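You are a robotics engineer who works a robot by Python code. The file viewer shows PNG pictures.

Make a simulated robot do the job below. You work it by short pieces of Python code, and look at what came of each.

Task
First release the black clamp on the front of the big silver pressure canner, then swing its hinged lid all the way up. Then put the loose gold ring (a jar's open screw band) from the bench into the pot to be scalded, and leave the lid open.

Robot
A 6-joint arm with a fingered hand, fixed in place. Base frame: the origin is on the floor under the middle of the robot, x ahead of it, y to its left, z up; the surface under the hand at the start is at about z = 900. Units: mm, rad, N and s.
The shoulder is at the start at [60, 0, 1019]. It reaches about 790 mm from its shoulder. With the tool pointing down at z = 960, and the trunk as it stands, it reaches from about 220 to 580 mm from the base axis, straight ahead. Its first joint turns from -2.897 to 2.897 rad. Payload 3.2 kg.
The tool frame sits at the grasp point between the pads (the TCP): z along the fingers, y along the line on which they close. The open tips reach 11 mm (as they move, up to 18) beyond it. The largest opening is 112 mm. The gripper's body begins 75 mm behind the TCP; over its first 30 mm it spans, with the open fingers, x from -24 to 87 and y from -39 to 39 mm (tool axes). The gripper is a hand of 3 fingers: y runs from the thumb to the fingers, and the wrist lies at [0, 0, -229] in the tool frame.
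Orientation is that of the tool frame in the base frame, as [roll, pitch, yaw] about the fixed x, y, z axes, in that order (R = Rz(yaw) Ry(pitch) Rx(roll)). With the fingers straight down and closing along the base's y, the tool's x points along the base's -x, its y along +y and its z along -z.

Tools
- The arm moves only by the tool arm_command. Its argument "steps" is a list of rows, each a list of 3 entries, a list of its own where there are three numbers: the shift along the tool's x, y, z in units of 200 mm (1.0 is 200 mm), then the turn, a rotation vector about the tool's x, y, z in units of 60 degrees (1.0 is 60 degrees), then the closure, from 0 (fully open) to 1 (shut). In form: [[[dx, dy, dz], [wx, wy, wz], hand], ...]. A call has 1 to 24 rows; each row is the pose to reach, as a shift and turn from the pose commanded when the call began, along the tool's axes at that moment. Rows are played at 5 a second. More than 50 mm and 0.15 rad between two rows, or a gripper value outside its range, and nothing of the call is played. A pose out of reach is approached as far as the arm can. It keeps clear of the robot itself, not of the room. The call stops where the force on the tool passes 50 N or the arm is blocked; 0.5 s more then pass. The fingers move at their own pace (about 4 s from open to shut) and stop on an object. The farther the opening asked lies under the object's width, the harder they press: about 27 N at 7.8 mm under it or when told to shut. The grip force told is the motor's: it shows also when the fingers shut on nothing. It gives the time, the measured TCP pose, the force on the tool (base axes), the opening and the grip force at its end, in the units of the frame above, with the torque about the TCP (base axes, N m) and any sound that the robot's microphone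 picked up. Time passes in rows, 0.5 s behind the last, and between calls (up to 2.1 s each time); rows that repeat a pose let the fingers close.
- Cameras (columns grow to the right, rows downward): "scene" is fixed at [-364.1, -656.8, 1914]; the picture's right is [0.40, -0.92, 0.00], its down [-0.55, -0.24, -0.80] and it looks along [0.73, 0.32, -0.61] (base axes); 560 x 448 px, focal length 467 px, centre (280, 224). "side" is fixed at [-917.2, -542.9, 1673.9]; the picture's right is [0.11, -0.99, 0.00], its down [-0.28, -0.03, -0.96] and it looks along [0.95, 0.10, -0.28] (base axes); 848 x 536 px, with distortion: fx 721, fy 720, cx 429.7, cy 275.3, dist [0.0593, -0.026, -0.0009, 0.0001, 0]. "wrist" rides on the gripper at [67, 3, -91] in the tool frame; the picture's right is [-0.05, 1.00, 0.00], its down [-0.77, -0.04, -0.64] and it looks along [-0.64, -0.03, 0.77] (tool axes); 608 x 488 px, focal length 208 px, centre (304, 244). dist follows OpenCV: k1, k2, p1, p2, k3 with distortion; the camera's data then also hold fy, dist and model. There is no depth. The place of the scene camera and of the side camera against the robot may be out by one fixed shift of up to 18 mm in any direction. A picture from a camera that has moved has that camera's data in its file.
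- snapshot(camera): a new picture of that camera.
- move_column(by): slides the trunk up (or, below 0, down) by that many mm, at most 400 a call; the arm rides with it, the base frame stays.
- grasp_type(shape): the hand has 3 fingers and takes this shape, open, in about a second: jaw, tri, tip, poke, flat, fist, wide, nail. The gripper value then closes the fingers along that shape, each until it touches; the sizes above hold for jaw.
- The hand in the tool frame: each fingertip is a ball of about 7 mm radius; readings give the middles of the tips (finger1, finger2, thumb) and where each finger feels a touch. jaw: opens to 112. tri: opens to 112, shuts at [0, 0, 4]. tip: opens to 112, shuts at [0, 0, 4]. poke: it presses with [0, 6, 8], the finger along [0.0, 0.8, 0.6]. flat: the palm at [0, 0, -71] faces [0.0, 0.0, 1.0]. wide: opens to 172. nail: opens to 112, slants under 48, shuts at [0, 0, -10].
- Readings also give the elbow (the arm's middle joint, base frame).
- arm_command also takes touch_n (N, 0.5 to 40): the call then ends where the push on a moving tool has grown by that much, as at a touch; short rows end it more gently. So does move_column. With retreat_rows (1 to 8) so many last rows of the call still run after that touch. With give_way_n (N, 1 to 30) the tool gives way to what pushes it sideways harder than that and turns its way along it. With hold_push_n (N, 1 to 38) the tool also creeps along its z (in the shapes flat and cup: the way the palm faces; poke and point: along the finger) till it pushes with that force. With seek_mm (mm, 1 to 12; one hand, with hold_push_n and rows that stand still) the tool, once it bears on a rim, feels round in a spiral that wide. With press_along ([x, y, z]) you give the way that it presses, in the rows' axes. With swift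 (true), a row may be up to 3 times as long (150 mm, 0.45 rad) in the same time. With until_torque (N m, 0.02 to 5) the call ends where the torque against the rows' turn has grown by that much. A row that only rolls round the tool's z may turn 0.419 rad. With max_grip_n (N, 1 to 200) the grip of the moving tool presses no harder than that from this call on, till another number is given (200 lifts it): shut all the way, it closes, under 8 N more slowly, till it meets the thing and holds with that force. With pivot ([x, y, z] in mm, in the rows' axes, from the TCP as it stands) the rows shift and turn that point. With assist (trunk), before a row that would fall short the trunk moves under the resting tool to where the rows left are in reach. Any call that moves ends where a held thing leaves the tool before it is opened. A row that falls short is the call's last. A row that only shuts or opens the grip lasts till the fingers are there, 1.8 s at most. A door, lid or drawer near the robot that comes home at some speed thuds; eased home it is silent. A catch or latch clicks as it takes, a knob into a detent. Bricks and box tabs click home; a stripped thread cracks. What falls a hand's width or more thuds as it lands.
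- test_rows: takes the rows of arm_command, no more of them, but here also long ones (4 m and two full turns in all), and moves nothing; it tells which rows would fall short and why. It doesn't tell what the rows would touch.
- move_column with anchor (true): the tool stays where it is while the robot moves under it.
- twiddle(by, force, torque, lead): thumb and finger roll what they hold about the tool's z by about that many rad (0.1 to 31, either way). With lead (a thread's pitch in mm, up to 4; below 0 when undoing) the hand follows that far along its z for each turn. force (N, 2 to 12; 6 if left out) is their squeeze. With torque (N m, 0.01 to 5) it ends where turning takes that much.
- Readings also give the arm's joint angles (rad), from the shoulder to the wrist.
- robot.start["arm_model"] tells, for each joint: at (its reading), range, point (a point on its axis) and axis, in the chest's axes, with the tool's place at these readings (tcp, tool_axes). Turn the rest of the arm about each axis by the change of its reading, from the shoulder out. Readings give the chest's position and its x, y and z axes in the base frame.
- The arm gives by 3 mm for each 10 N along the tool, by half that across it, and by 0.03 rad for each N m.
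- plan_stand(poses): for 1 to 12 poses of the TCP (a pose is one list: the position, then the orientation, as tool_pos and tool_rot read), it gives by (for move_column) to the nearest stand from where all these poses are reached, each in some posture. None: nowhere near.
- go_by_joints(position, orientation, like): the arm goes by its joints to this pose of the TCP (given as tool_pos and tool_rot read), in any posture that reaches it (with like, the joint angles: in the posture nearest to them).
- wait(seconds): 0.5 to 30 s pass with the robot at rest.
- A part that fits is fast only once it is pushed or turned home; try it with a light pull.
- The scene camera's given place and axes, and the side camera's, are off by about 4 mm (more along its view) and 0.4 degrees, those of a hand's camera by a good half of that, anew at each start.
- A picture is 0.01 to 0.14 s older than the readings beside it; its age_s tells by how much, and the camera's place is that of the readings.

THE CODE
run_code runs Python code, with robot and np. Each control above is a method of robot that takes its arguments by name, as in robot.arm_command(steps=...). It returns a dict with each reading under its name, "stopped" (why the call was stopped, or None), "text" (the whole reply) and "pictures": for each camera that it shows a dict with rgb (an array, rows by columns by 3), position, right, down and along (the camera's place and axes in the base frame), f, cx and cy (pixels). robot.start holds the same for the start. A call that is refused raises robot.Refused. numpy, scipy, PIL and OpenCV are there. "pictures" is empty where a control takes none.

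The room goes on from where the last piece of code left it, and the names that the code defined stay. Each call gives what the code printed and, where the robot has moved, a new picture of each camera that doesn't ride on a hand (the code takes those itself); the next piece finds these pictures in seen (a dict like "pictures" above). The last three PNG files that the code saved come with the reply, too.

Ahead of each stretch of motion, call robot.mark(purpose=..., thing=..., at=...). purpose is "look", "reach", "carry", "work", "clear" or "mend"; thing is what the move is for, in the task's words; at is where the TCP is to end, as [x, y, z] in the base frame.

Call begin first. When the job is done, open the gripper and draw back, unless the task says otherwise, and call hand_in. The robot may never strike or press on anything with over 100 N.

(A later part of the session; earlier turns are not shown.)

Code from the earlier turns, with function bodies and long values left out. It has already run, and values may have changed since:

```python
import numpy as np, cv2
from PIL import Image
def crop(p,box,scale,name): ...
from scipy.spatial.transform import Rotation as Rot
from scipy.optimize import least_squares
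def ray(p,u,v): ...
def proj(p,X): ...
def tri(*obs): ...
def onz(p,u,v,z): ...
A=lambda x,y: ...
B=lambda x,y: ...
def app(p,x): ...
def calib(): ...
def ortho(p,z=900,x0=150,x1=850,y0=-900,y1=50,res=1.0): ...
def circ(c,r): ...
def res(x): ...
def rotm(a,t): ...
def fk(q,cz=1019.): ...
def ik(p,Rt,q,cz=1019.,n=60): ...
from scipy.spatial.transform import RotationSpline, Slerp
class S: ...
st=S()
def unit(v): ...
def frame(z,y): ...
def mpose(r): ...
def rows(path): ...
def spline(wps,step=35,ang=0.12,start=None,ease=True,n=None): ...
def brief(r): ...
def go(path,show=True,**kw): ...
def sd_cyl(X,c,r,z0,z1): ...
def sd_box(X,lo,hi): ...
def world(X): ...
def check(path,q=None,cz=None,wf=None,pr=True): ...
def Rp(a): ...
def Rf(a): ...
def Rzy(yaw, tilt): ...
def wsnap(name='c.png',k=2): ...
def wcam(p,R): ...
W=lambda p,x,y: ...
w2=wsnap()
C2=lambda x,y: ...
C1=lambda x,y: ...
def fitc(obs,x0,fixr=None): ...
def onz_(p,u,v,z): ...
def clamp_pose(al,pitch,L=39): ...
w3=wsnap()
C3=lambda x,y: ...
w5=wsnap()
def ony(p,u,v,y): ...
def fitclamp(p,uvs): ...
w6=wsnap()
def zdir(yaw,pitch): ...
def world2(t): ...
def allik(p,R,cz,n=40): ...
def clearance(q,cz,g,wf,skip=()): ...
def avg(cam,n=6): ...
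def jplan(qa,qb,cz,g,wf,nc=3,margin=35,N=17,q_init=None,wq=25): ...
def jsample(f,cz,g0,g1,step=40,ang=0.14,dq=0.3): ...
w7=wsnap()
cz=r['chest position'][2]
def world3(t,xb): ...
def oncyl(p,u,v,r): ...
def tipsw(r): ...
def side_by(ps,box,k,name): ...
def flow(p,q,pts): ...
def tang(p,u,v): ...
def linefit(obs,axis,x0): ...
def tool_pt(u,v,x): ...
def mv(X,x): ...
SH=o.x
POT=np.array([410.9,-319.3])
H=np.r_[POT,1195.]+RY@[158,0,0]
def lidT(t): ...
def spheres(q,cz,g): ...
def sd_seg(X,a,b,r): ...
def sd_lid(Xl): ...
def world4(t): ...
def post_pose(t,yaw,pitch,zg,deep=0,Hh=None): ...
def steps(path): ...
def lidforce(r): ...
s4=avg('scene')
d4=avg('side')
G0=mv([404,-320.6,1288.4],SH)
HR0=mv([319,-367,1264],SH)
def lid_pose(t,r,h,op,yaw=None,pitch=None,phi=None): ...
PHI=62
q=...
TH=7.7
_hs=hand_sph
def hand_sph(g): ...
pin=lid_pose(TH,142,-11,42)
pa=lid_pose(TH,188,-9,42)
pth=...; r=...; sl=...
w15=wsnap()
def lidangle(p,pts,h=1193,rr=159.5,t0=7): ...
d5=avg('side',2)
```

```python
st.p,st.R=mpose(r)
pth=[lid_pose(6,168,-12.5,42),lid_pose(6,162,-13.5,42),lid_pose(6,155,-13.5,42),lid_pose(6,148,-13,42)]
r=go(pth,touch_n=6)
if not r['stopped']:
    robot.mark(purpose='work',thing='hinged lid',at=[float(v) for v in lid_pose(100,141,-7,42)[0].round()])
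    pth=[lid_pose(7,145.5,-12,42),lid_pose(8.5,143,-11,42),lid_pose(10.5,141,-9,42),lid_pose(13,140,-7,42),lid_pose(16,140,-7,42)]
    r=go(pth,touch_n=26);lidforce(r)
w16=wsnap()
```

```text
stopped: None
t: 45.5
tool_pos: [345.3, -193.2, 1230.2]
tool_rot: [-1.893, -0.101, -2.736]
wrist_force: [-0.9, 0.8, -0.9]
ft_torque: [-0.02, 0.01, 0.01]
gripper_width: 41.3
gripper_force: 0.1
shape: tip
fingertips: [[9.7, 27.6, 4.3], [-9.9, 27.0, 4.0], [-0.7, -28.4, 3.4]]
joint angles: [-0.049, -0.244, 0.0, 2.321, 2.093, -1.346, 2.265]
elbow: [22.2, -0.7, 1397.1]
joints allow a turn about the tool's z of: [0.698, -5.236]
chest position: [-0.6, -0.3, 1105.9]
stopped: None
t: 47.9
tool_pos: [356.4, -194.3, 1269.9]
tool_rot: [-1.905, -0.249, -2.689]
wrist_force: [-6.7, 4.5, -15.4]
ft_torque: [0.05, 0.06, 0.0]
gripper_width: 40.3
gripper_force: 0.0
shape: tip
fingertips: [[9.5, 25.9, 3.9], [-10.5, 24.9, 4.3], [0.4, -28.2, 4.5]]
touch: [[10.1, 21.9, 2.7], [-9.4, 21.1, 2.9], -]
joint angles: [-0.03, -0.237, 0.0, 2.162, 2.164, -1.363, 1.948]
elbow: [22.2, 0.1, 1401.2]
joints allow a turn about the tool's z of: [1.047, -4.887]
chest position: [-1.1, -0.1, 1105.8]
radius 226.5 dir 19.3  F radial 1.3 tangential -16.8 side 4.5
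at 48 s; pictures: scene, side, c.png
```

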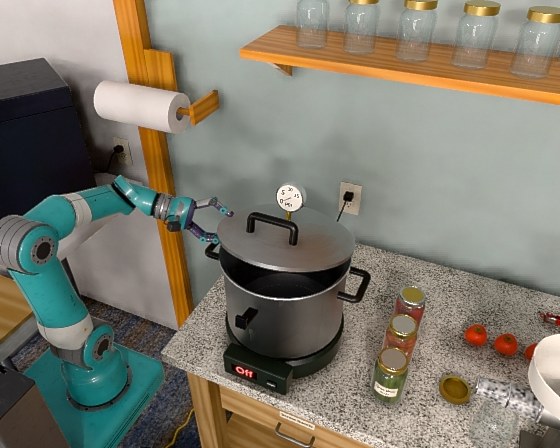

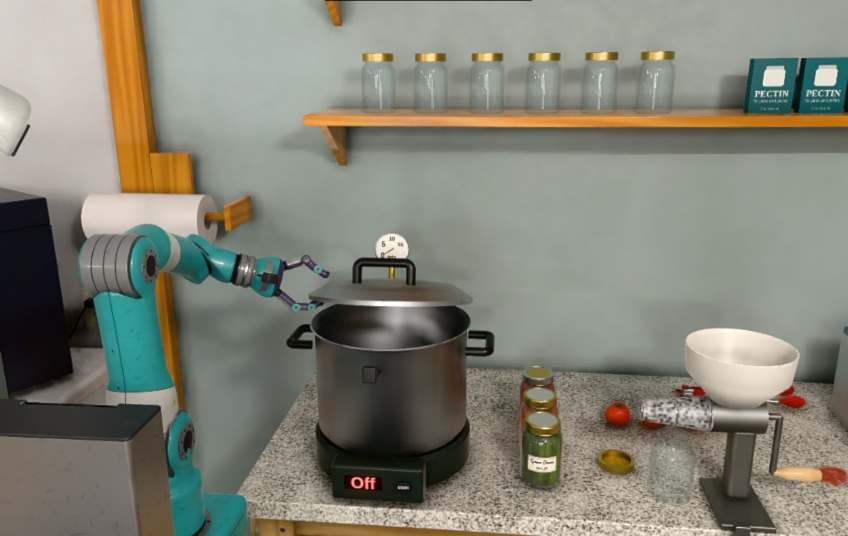

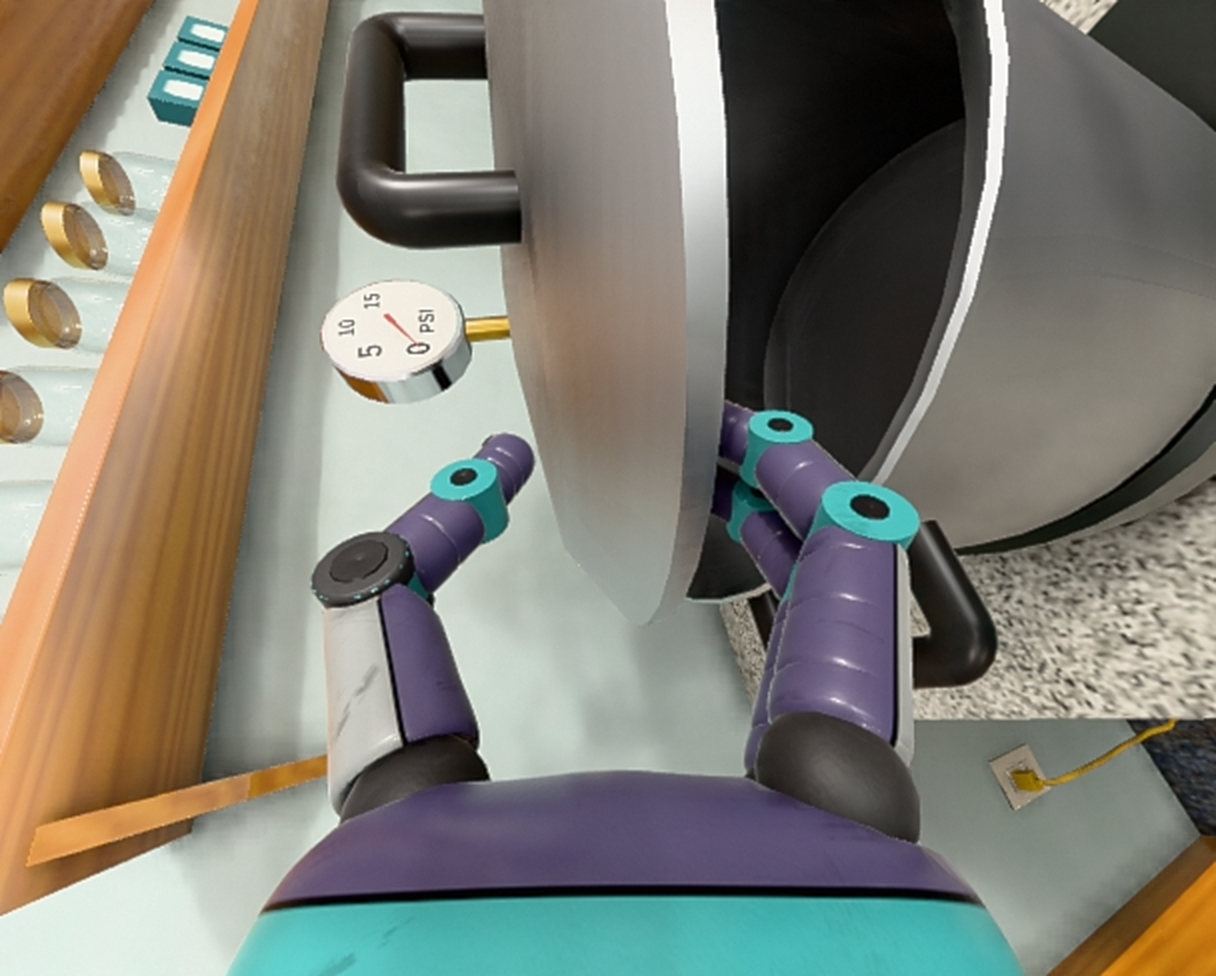

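```python
pth=[lid_pose(t,140,-7,42) for t in np.r_[18,np.arange(21,76,3),77]]
print(robot.test_rows(steps=rows(pth))['text'])
r=go(pth);lidforce(r)
w17=wsnap()
d5=avg('side',2);flow(d4,d5,{'potR':(488,350),'off':(363,483)})
```

```text
every row is in reach
fingertips at the last pose, as now bent (base frame): [[513.0, -198.0, 1428.0], [518.0, -196.0, 1409.0], [562.0, -172.0, 1430.0]]
stopped: None
t: 52.6
tool_pos: [530.0, -181.7, 1424.0]
tool_rot: [-1.285, -1.335, -2.947]
wrist_force: [-10.2, -1.5, -3.0]
ft_torque: [0.05, -0.01, -0.14]
gripper_width: 40.3
gripper_force: 0.0
shape: tip
fingertips: [[9.5, 25.9, 3.9], [-10.7, 26.0, 3.8], [0.4, -28.2, 4.5]]
touch: [[9.9, 21.8, 5.7], [-10.6, 22.2, 6.4], -]
joint angles: [-0.058, 0.257, 0.0, 1.346, 1.873, -1.368, 0.675]
elbow: [165.1, 3.1, 1381.9]
joints allow a turn about the tool's z of: [2.269, -3.665]
chest position: [-2.0, 0.2, 1104.6]
radius 232.5 dir 80.0  F radial -1.2 tangential -10.6 side -1.5
{'potR': [0.01, 0.01], 'off': [-0.02, -0.01]}
at 53 s; pictures: scene, side, c.png
```

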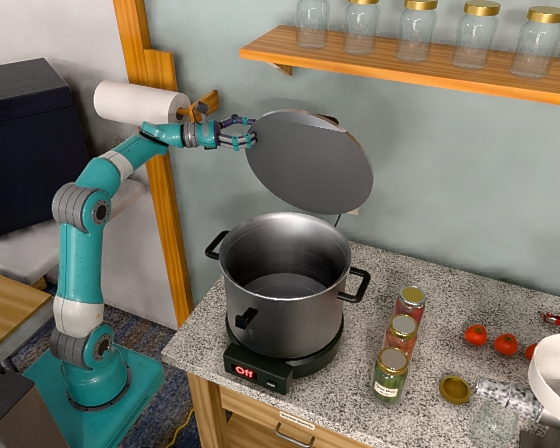

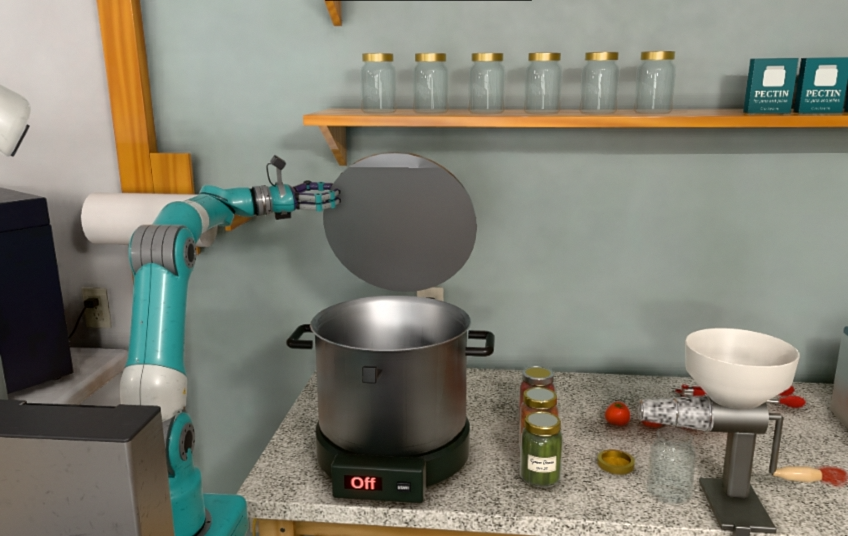

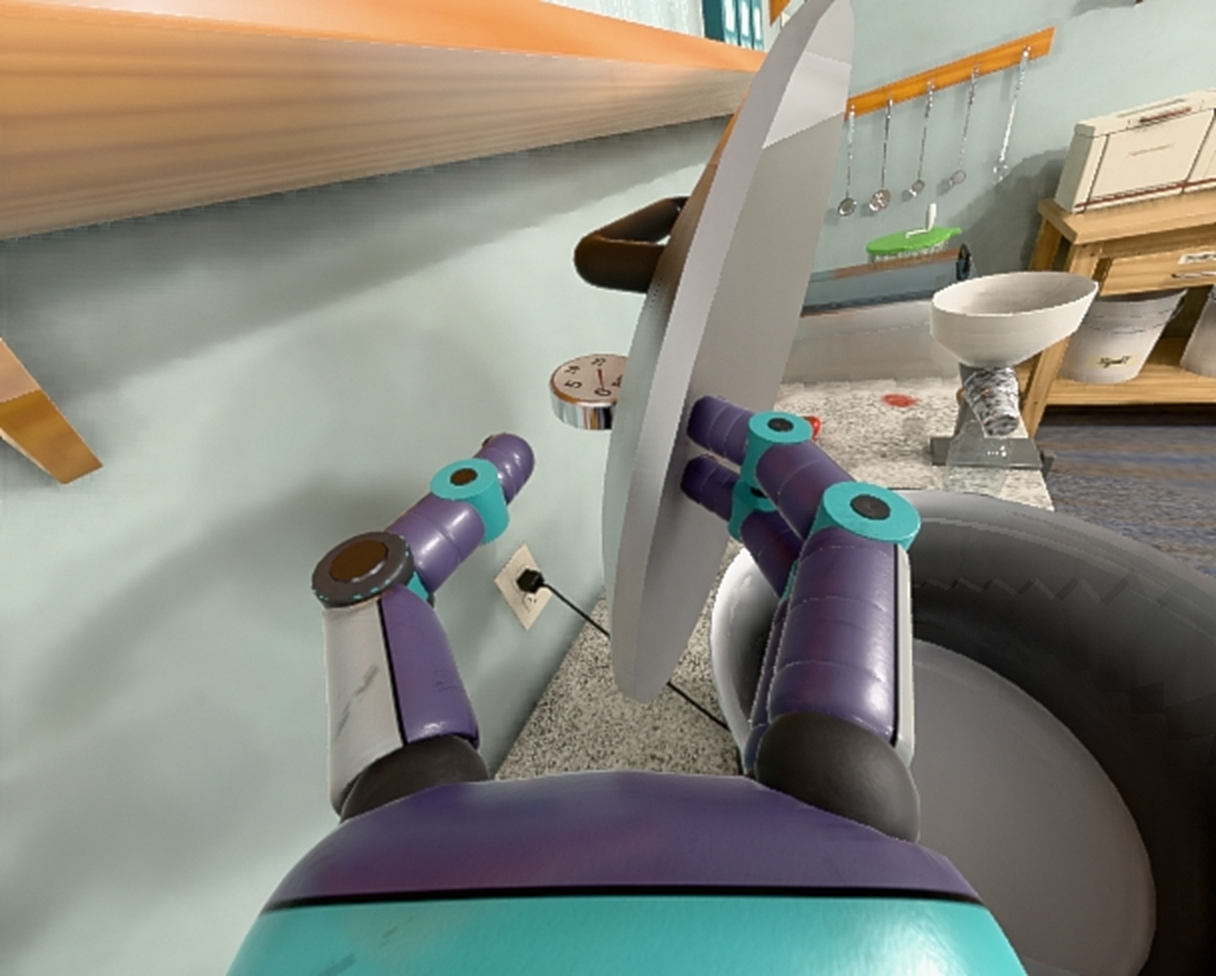

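```python
d5=avg('side');s5=avg('scene')
crop(d5,(300,135,500,315),5,'a.png');crop(s5,(225,95,395,235),6,'b.png')
Image.fromarray(ortho(w17,x1=900)).save('c.png')
```

```text
at 53 s; pictures: a.png, b.png, c.png
```

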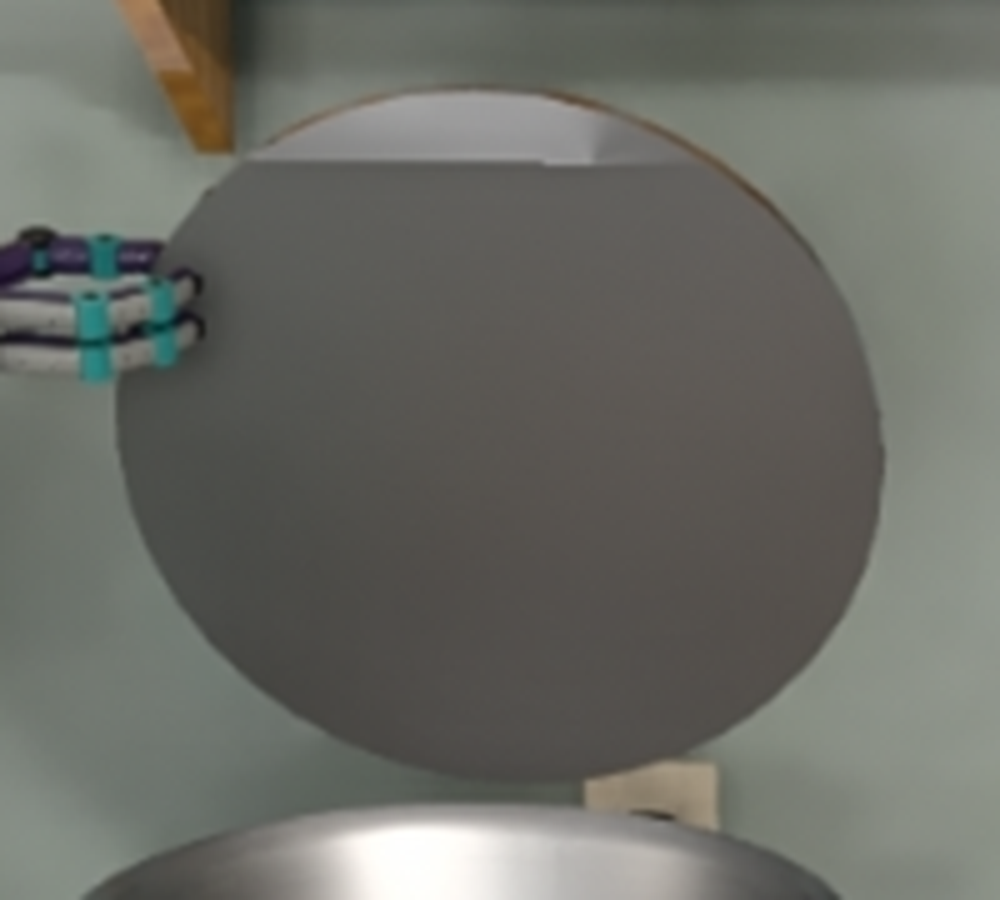

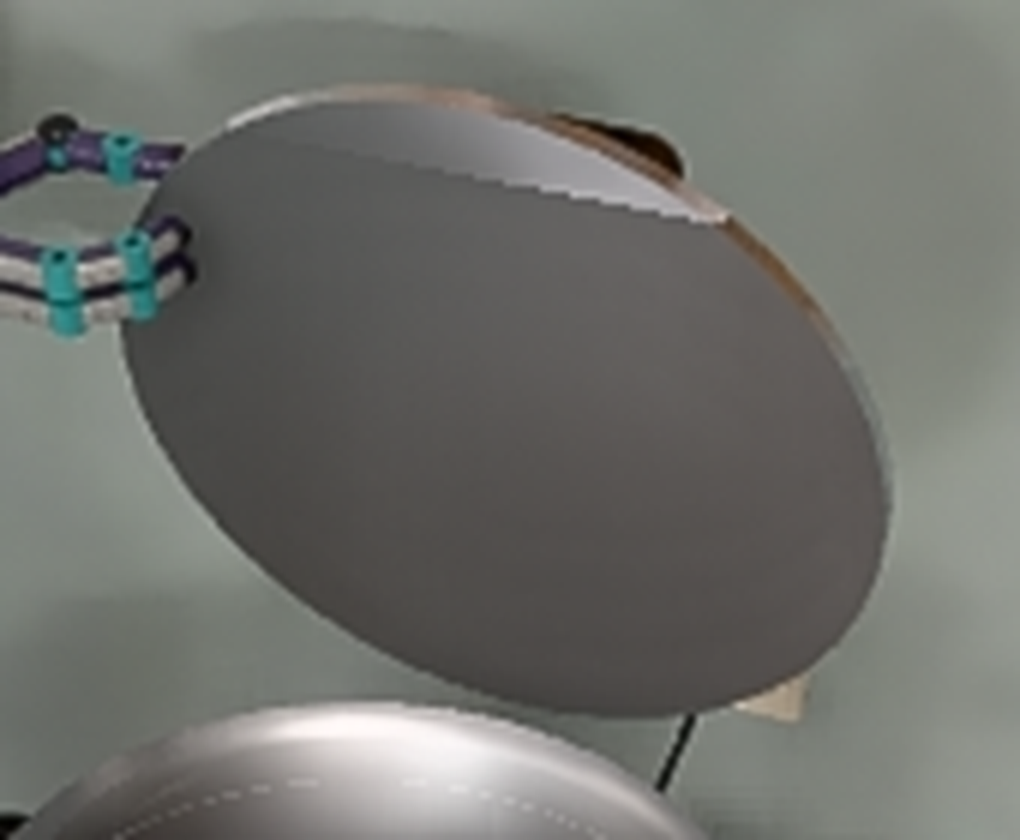

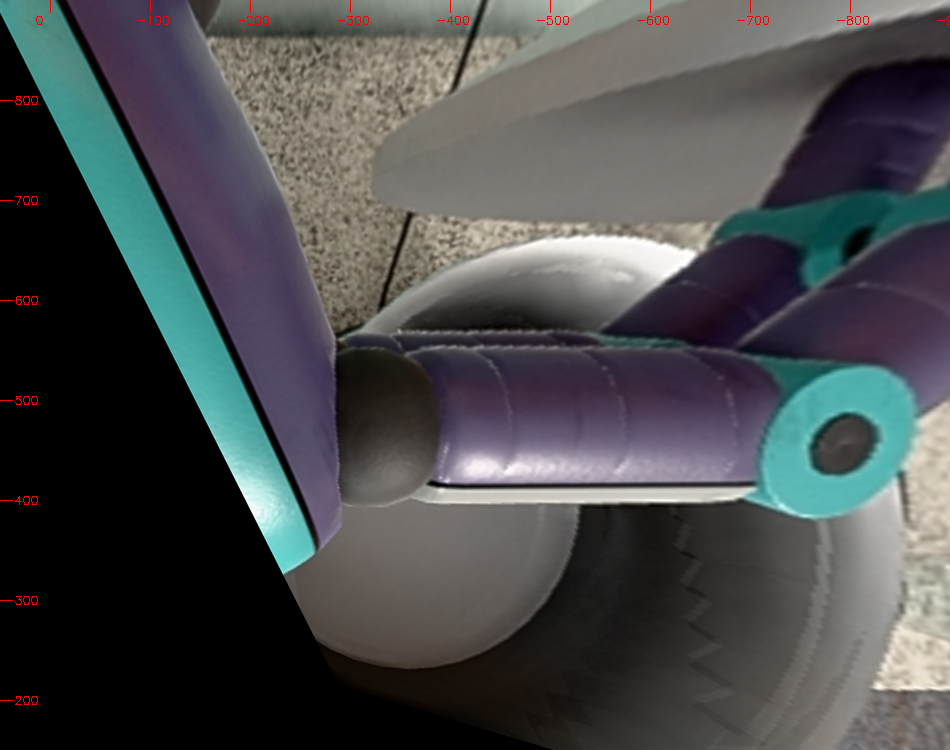

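```python
obsD=[(116,410),(135,530),(200,632),(300,717),(400,765),(520,783),(650,765),(750,715),(830,630),(875,530),(884,450),(860,340),(800,250),(700,160),(580,105),(470,91),(360,108),(255,157)]
obsS=[(122,330),(150,425),(220,528),(320,615),(430,677),(540,710),(640,717),(740,703),(820,660),(870,595),(886,510),(860,400),(800,300),(720,218),(600,150),(480,110),(360,100),(250,122)]
obsW=[(705,340),(675,450),(652,560),(637,650),(665,685),(700,615),(790,370),(820,240),(845,110),(740,220),(790,80)]
OB=[(d5,300+u/5,135+v/5) for u,v in obsD]+[(s5,225+u/6,95+v/6) for u,v in obsS]+[W(w17,u,v) for u,v in obsW]
def lidres(OB,Hh,t):
    C=Hh+(circ([*POT,1193],159.5)-Hh)@lidT(t).T;out=[]
    for a in OB:
        o,d=ray(*a);out.append(np.min(np.linalg.norm(np.cross(C-o,d),axis=1)))
    return np.array(out)
o=least_squares(lambda x:lidres(OB,np.array([x[0],H[1],x[1]]),x[2]),[580,1198,72],diff_step=5e-4);print(o.x,o.fun.round(1))
H2=np.array([o.x[0],H[1],o.x[1]]);T77=o.x[2]
Tl=(tipsw(st.r)-H2)@lidT(T77)+H2;v=Tl[:,:2]-POT;print(np.linalg.norm(v,axis=1),np.degrees(np.arctan2(v[:,1],-v[:,0])),Tl[:,2]-1193)
fc=st.p+st.R@np.array([0,21+6.7,4]);fl=(fc-H2)@lidT(T77)+H2;v=fl[:2]-POT;print('cmd',np.linalg.norm(v),np.degrees(np.arctan2(v[1],-v[0])),fl[2]-1193)
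```

```text
[ 574.79 1197.07   74.98] [2.6 0.5 1.4 1.  0.7 0.6 1.3 1.4 0.8 1.8 2.6 2.5 0.2 0.3 0.5 0.4 1.8 2.7 2.  1.5 1.  0.7 0.3 0.2 1.  0.1 0.6 1.2 1.3 1.6 2.7 3.9 2.  1.1 0.3 1.2 1.2 1.  1.4
 0.9 0.7 0.7 4.4 1.2 0.6 0.7 0.1]
[144.76 136.09 162.46] [58.6  66.04 66.12] [-2.51 -3.27 45.37]
cmd 139.5593410571465 61.7953553787674 -4.349696716202516
at 53 s; pictures: none, as the robot has not moved
```

```python
H=H2
def lp(t): 
    return lid_pose(t,139.5,-4.3,42,yaw=np.interp(t,[75,100,115],[62.6,54,46]),pitch=np.interp(t,[75,100,115],[-3,-12,-17]),phi=np.interp(t,[75,115],[62,66]))
q=None
for t in (76,85,95,105,115): q=check([lp(t)],q,cz,world4(t))
print(robot.test_rows(steps=rows([lp(t) for t in range(78,121,3)]))['text'])
pth=[lp(t) for t in np.r_[np.arange(77,88,2),np.arange(88,103.5,0.9)]]
print(len(pth),steps(pth))
r=go(pth,touch_n=4.5);lidforce(r)
w18=wsnap()
d6=avg('side',2);flow(d4,d6,{'potR':(488,350),'off':(363,483)})
```

```text
0 [ 534. -181. 1425.] [-0.06  0.25  1.35  1.88 -1.35  0.68] dq0.02 e0.000 lid 0 -3
0 [ 569. -179. 1424.] [-0.04  0.34  1.27  1.78 -1.27  0.49] dq0.19 e0.000 lid 6 -3
0 [ 608. -179. 1416.] [-0.02  0.45  1.18  1.65 -1.19  0.29] dq0.20 e0.000 lid 6 -3
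0 [ 645. -180. 1402.] [ 0.01  0.54  1.13  1.49 -1.1   0.13] dq0.16 e0.000 lid 6 -3
0 [ 678. -182. 1383.] [ 0.05  0.64  1.09  1.29 -1.02  0.02] dq0.20 e0.000 lid 6 -3
every row is in reach
fingertips at the last pose, as now bent (base frame): [[690.0, -186.0, 1399.0], [683.0, -200.0, 1385.0], [721.0, -175.0, 1354.0]]
24 (np.float64(7.974878475455564), np.float64(0.05171649155965082))
stopped: stopped in row 14: the force on the tool changed by as much as was asked; the commanded pose now lies on the row's line, as far along as the tool got
t: 56.7
tool_pos: [598.1, -179.3, 1423.2]
tool_rot: [0.796, -1.33, 1.341]
wrist_force: [-8.7, -1.4, -1.1]
ft_torque: [0.01, -0.09, -0.12]
gripper_width: 41.0
gripper_force: 0.1
shape: tip
fingertips: [[10.7, 26.9, 4.0], [-11.0, 27.2, 3.1], [0.4, -28.2, 4.5]]
touch: [[10.1, 23.5, 6.8], [-10.2, 22.5, 7.3], -]
joint angles: [-0.023, 0.431, 0.0, 1.178, 1.682, -1.208, 0.304]
elbow: [216.5, 2.0, 1361.5]
joints allow a turn about the tool's z of: [2.618, -3.316]
chest position: [-1.6, 0.3, 1104.5]
stopped in row 14: the force on the tool changed by as much as was asked; the commanded pose now lies on the row's line, as far along as the tool got
radius 227.2 dir 95.5  F radial -1.9 tangential -8.5 side -1.4
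{'potR': [-0.01, 0.02], 'off': [-0.08, -0.04]}
at 57 s; pictures: scene, side, c.png
```

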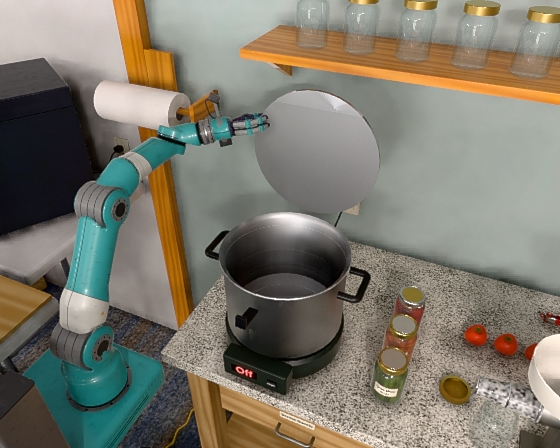

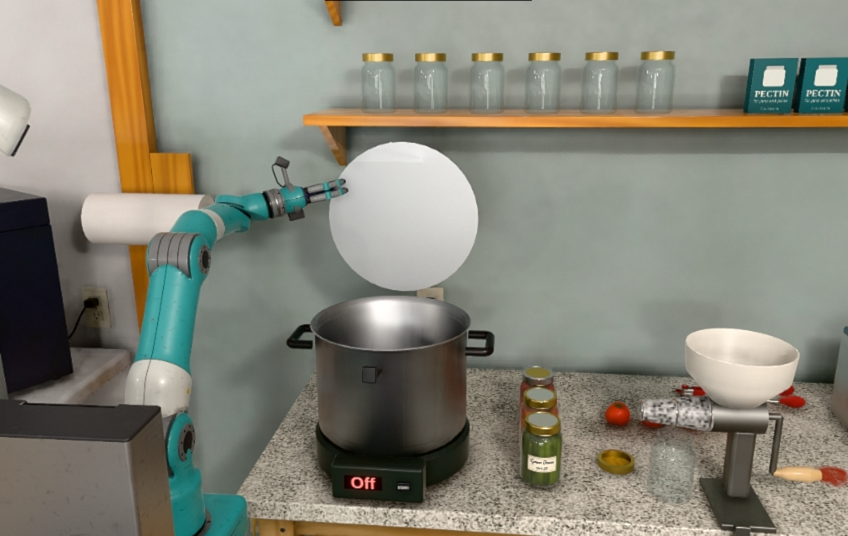

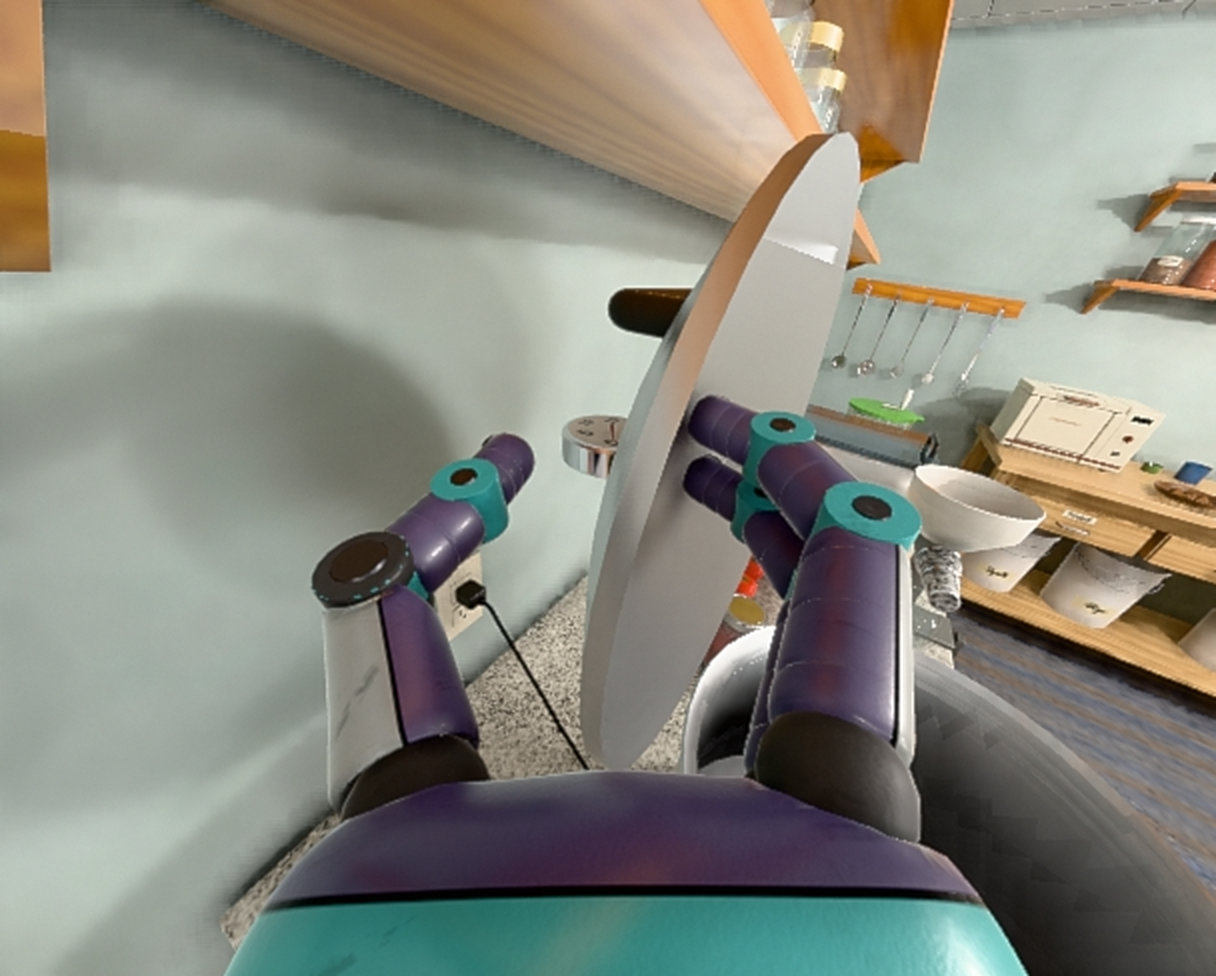

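```python
def nearest_t(r):
    p,R=mpose(r);ts=np.arange(75,120,0.1);return ts[np.argmin([np.linalg.norm(lp(t)[0]-p) for t in ts])]
t0=nearest_t(r);print(t0,lp(t0)[0],mpose(r)[0])
st.p,st.R,_=lp(t0)
pth=[lp(t) for t in t0+np.arange(1,25)*0.9]
r=go(pth,touch_n=5.5);lidforce(r);print(nearest_t(r))
w19=wsnap()
d7=avg('side',2);flow(d4,d7,{'potR':(488,350),'off':(363,483)})
```

```text
92.09999999999903 [ 597.06 -178.67 1419.44] [ 598.1 -179.3 1423.2]
stopped: stopped in row 3: the force on the tool changed by as much as was asked; the commanded pose now lies on the row's line, as far along as the tool got
t: 57.7
tool_pos: [598.6, -179.5, 1423.2]
tool_rot: [0.829, -1.303, 1.309]
wrist_force: [-7.1, -1.3, -1.6]
ft_torque: [0.03, -0.11, -0.12]
gripper_width: 40.0
gripper_force: 0.1
shape: tip
fingertips: [[10.0, 26.4, 4.5], [-10.6, 25.7, 5.2], [0.4, -28.2, 4.5]]
touch: [[10.0, 22.7, 7.3], [-10.2, 21.8, 6.7], -]
joint angles: [-0.021, 0.429, 0.0, 1.19, 1.663, -1.206, 0.298]
elbow: [216.5, 2.0, 1361.5]
joints allow a turn about the tool's z of: [2.618, -3.316]
chest position: [-1.1, -1.4, 1105.5]
stopped in row 3: the force on the tool changed by as much as was asked; the commanded pose now lies on the row's line, as far along as the tool got
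radius 227.2 dir 95.7  F radial -2.3 tangential -6.9 side -1.3
92.29999999999902
{'potR': [-0.42, 0.09], 'off': [-0.94, -0.29]}
at 58 s; pictures: scene, side, c.png
```

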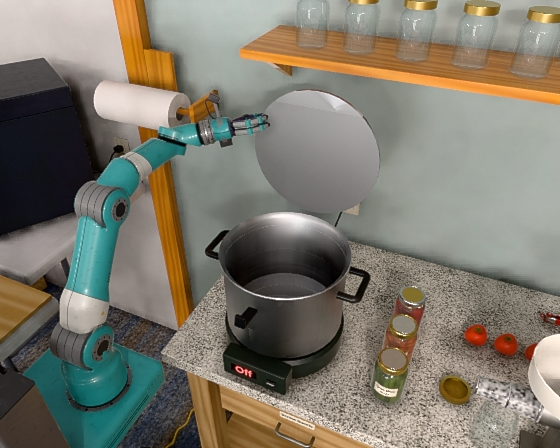

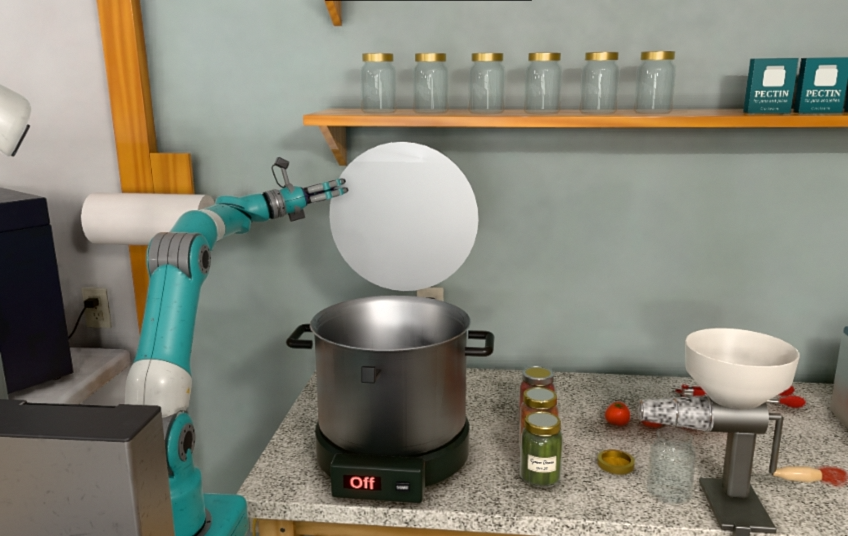

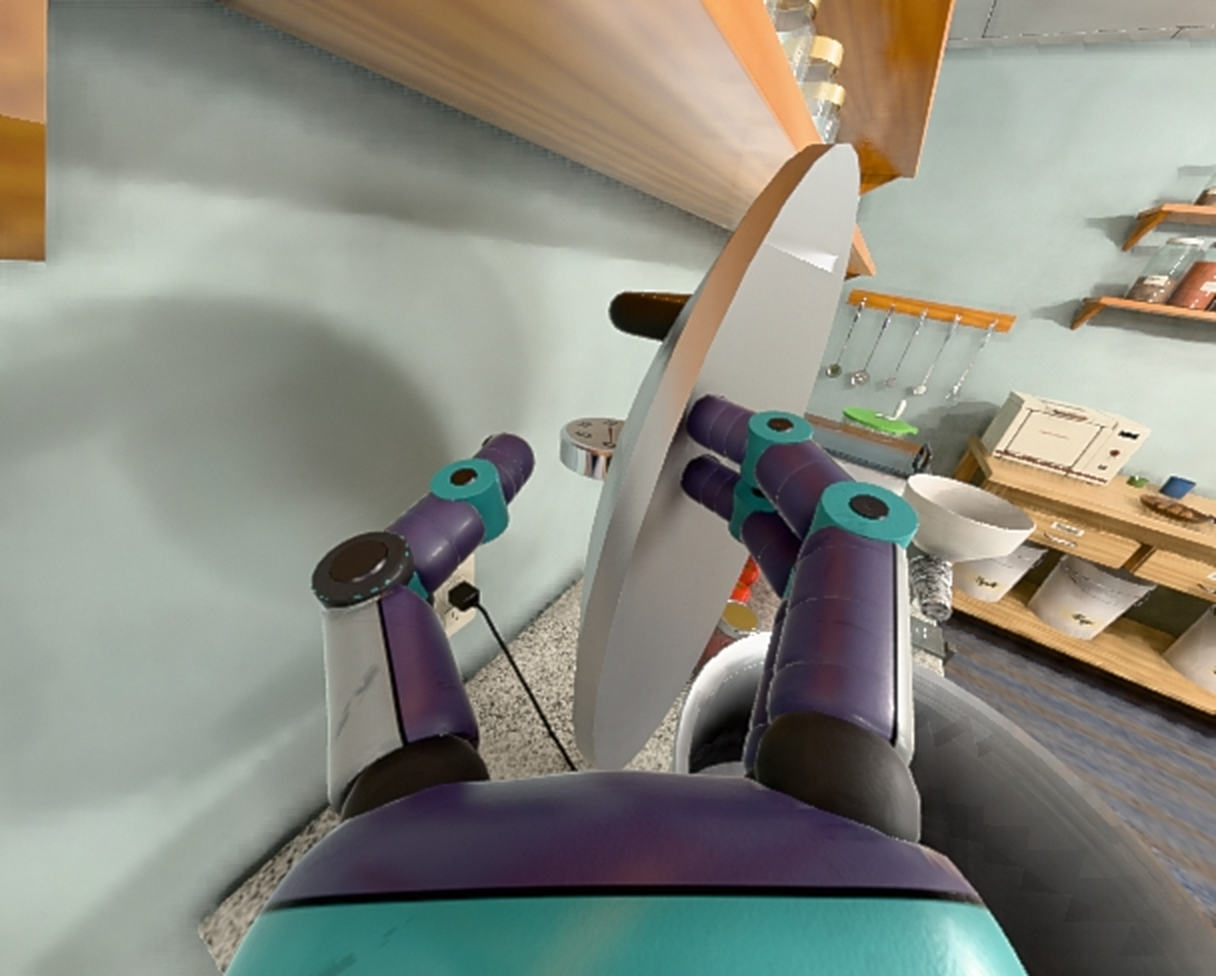

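```python
kw=dict(x0=200,x1=870,y0=-1300,y1=0,res=2.0)
ims=[ortho(p,**kw) for p in(w18,w17,w7,w2,w5,w3)]
Image.fromarray(np.vstack([np.hstack(ims[i:i+2]) for i in(0,2,4)])).save('a.png')
side_by([w6,w7],(490,255,608,345),6,'b.png')
crop(d7,(585,438,650,485),16,'c.png')
for pose in([417,-773,910,np.pi,0,np.pi],[400,-735,925,*Rot.from_matrix(frame(zdir(65,10),[0,0,-1])).as_euler('xyz')]):
    print(robot.plan_stand(poses=[[float(v) for v in pose]])['text'])
```

```text
by: None
by: None
at 58 s; pictures: scene, side, a.png, b.png, c.png
```

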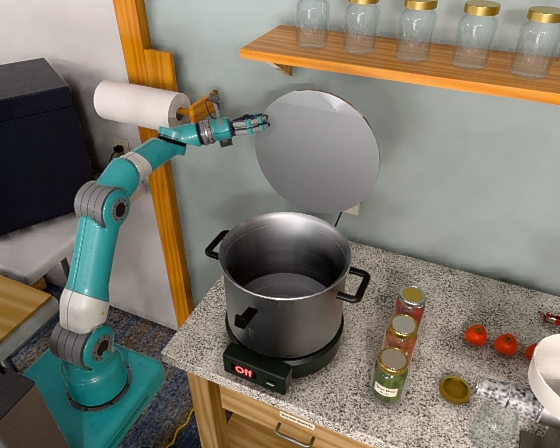

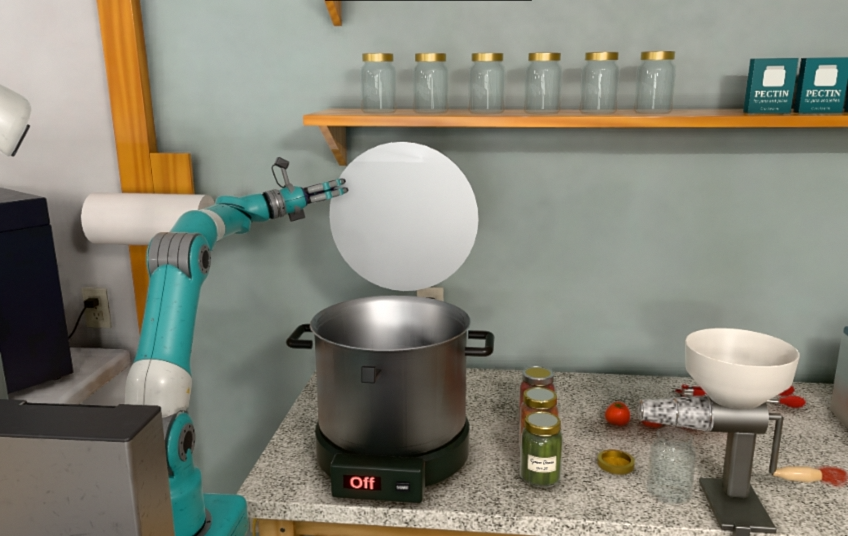

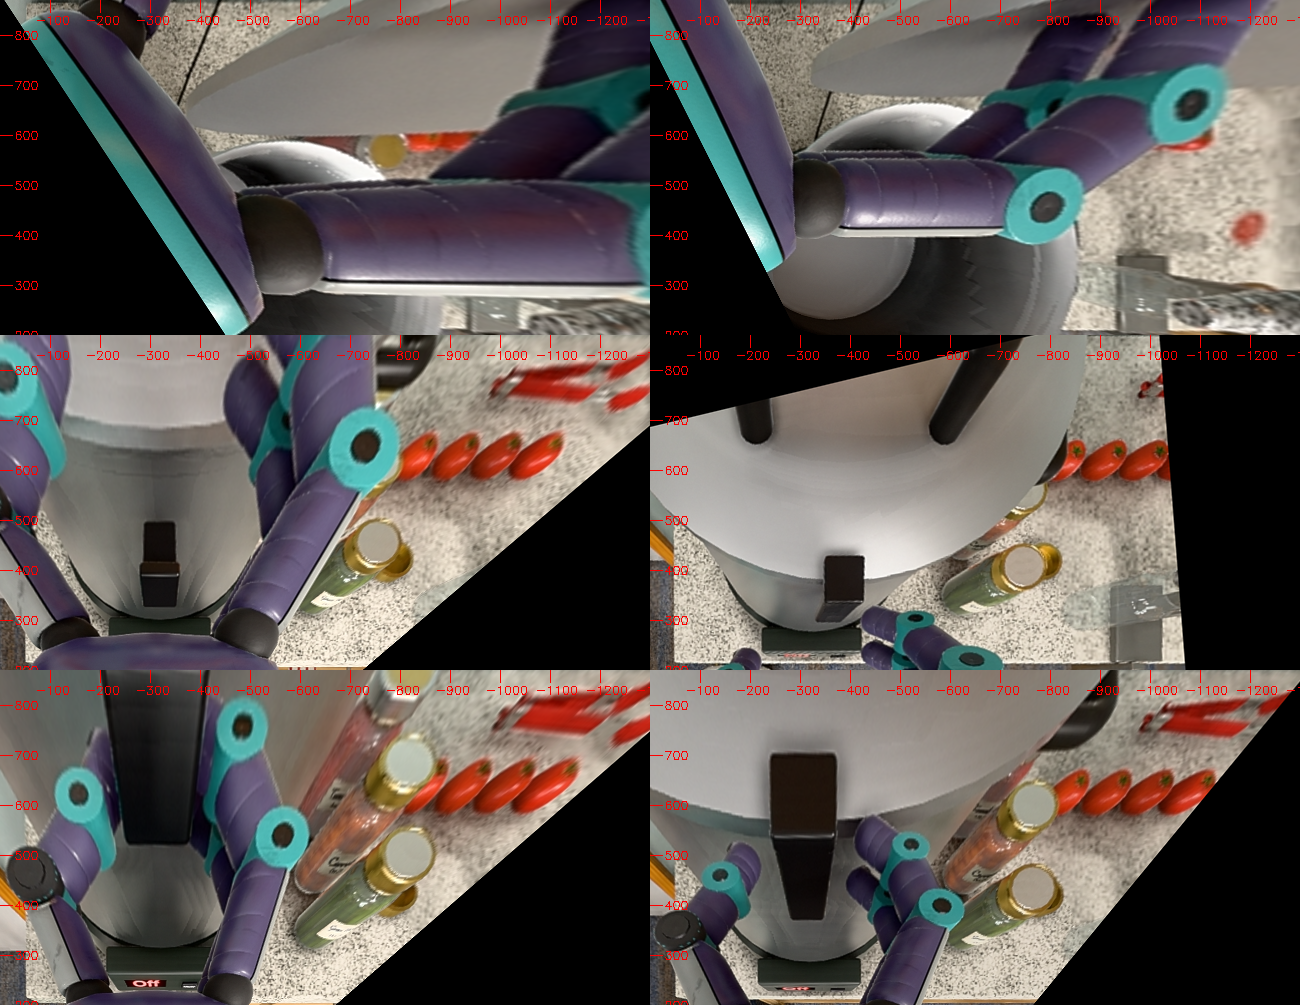

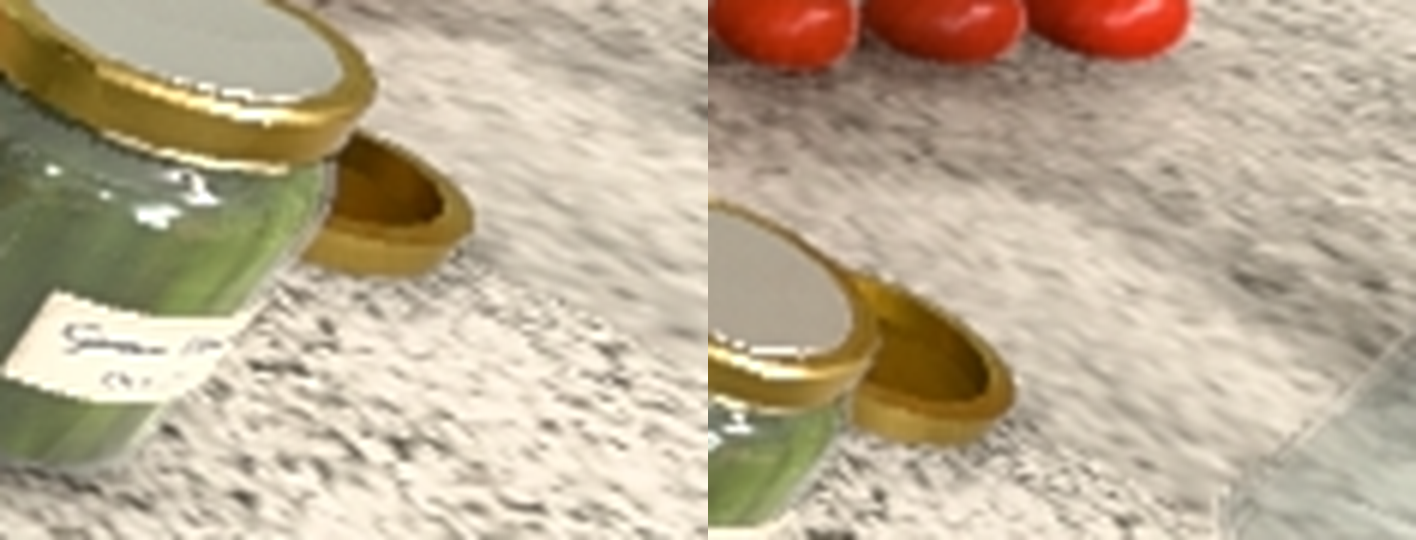

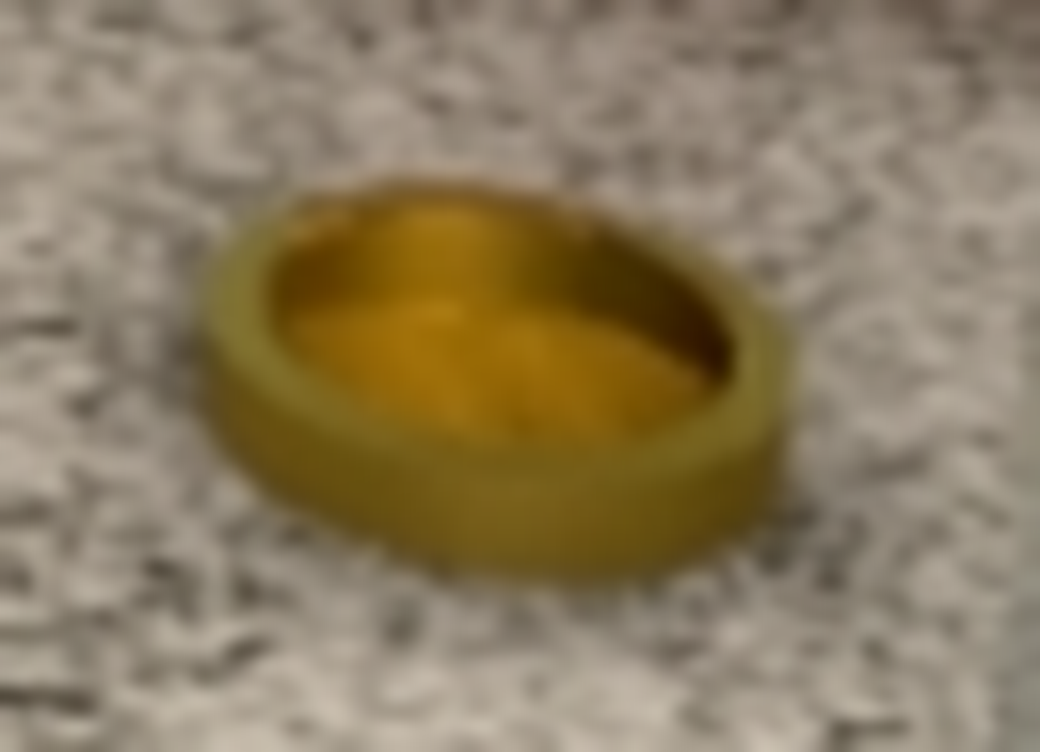

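```python
d8=avg('side',8);s8=avg('scene',8)
crop(d8,(505,400,580,495),11,'a.png');crop(s8,(360,338,425,412),14,'b.png');crop(w6,(445,235,575,345),8,'c.png')
```

```text
at 58 s; pictures: a.png, b.png, c.png
```

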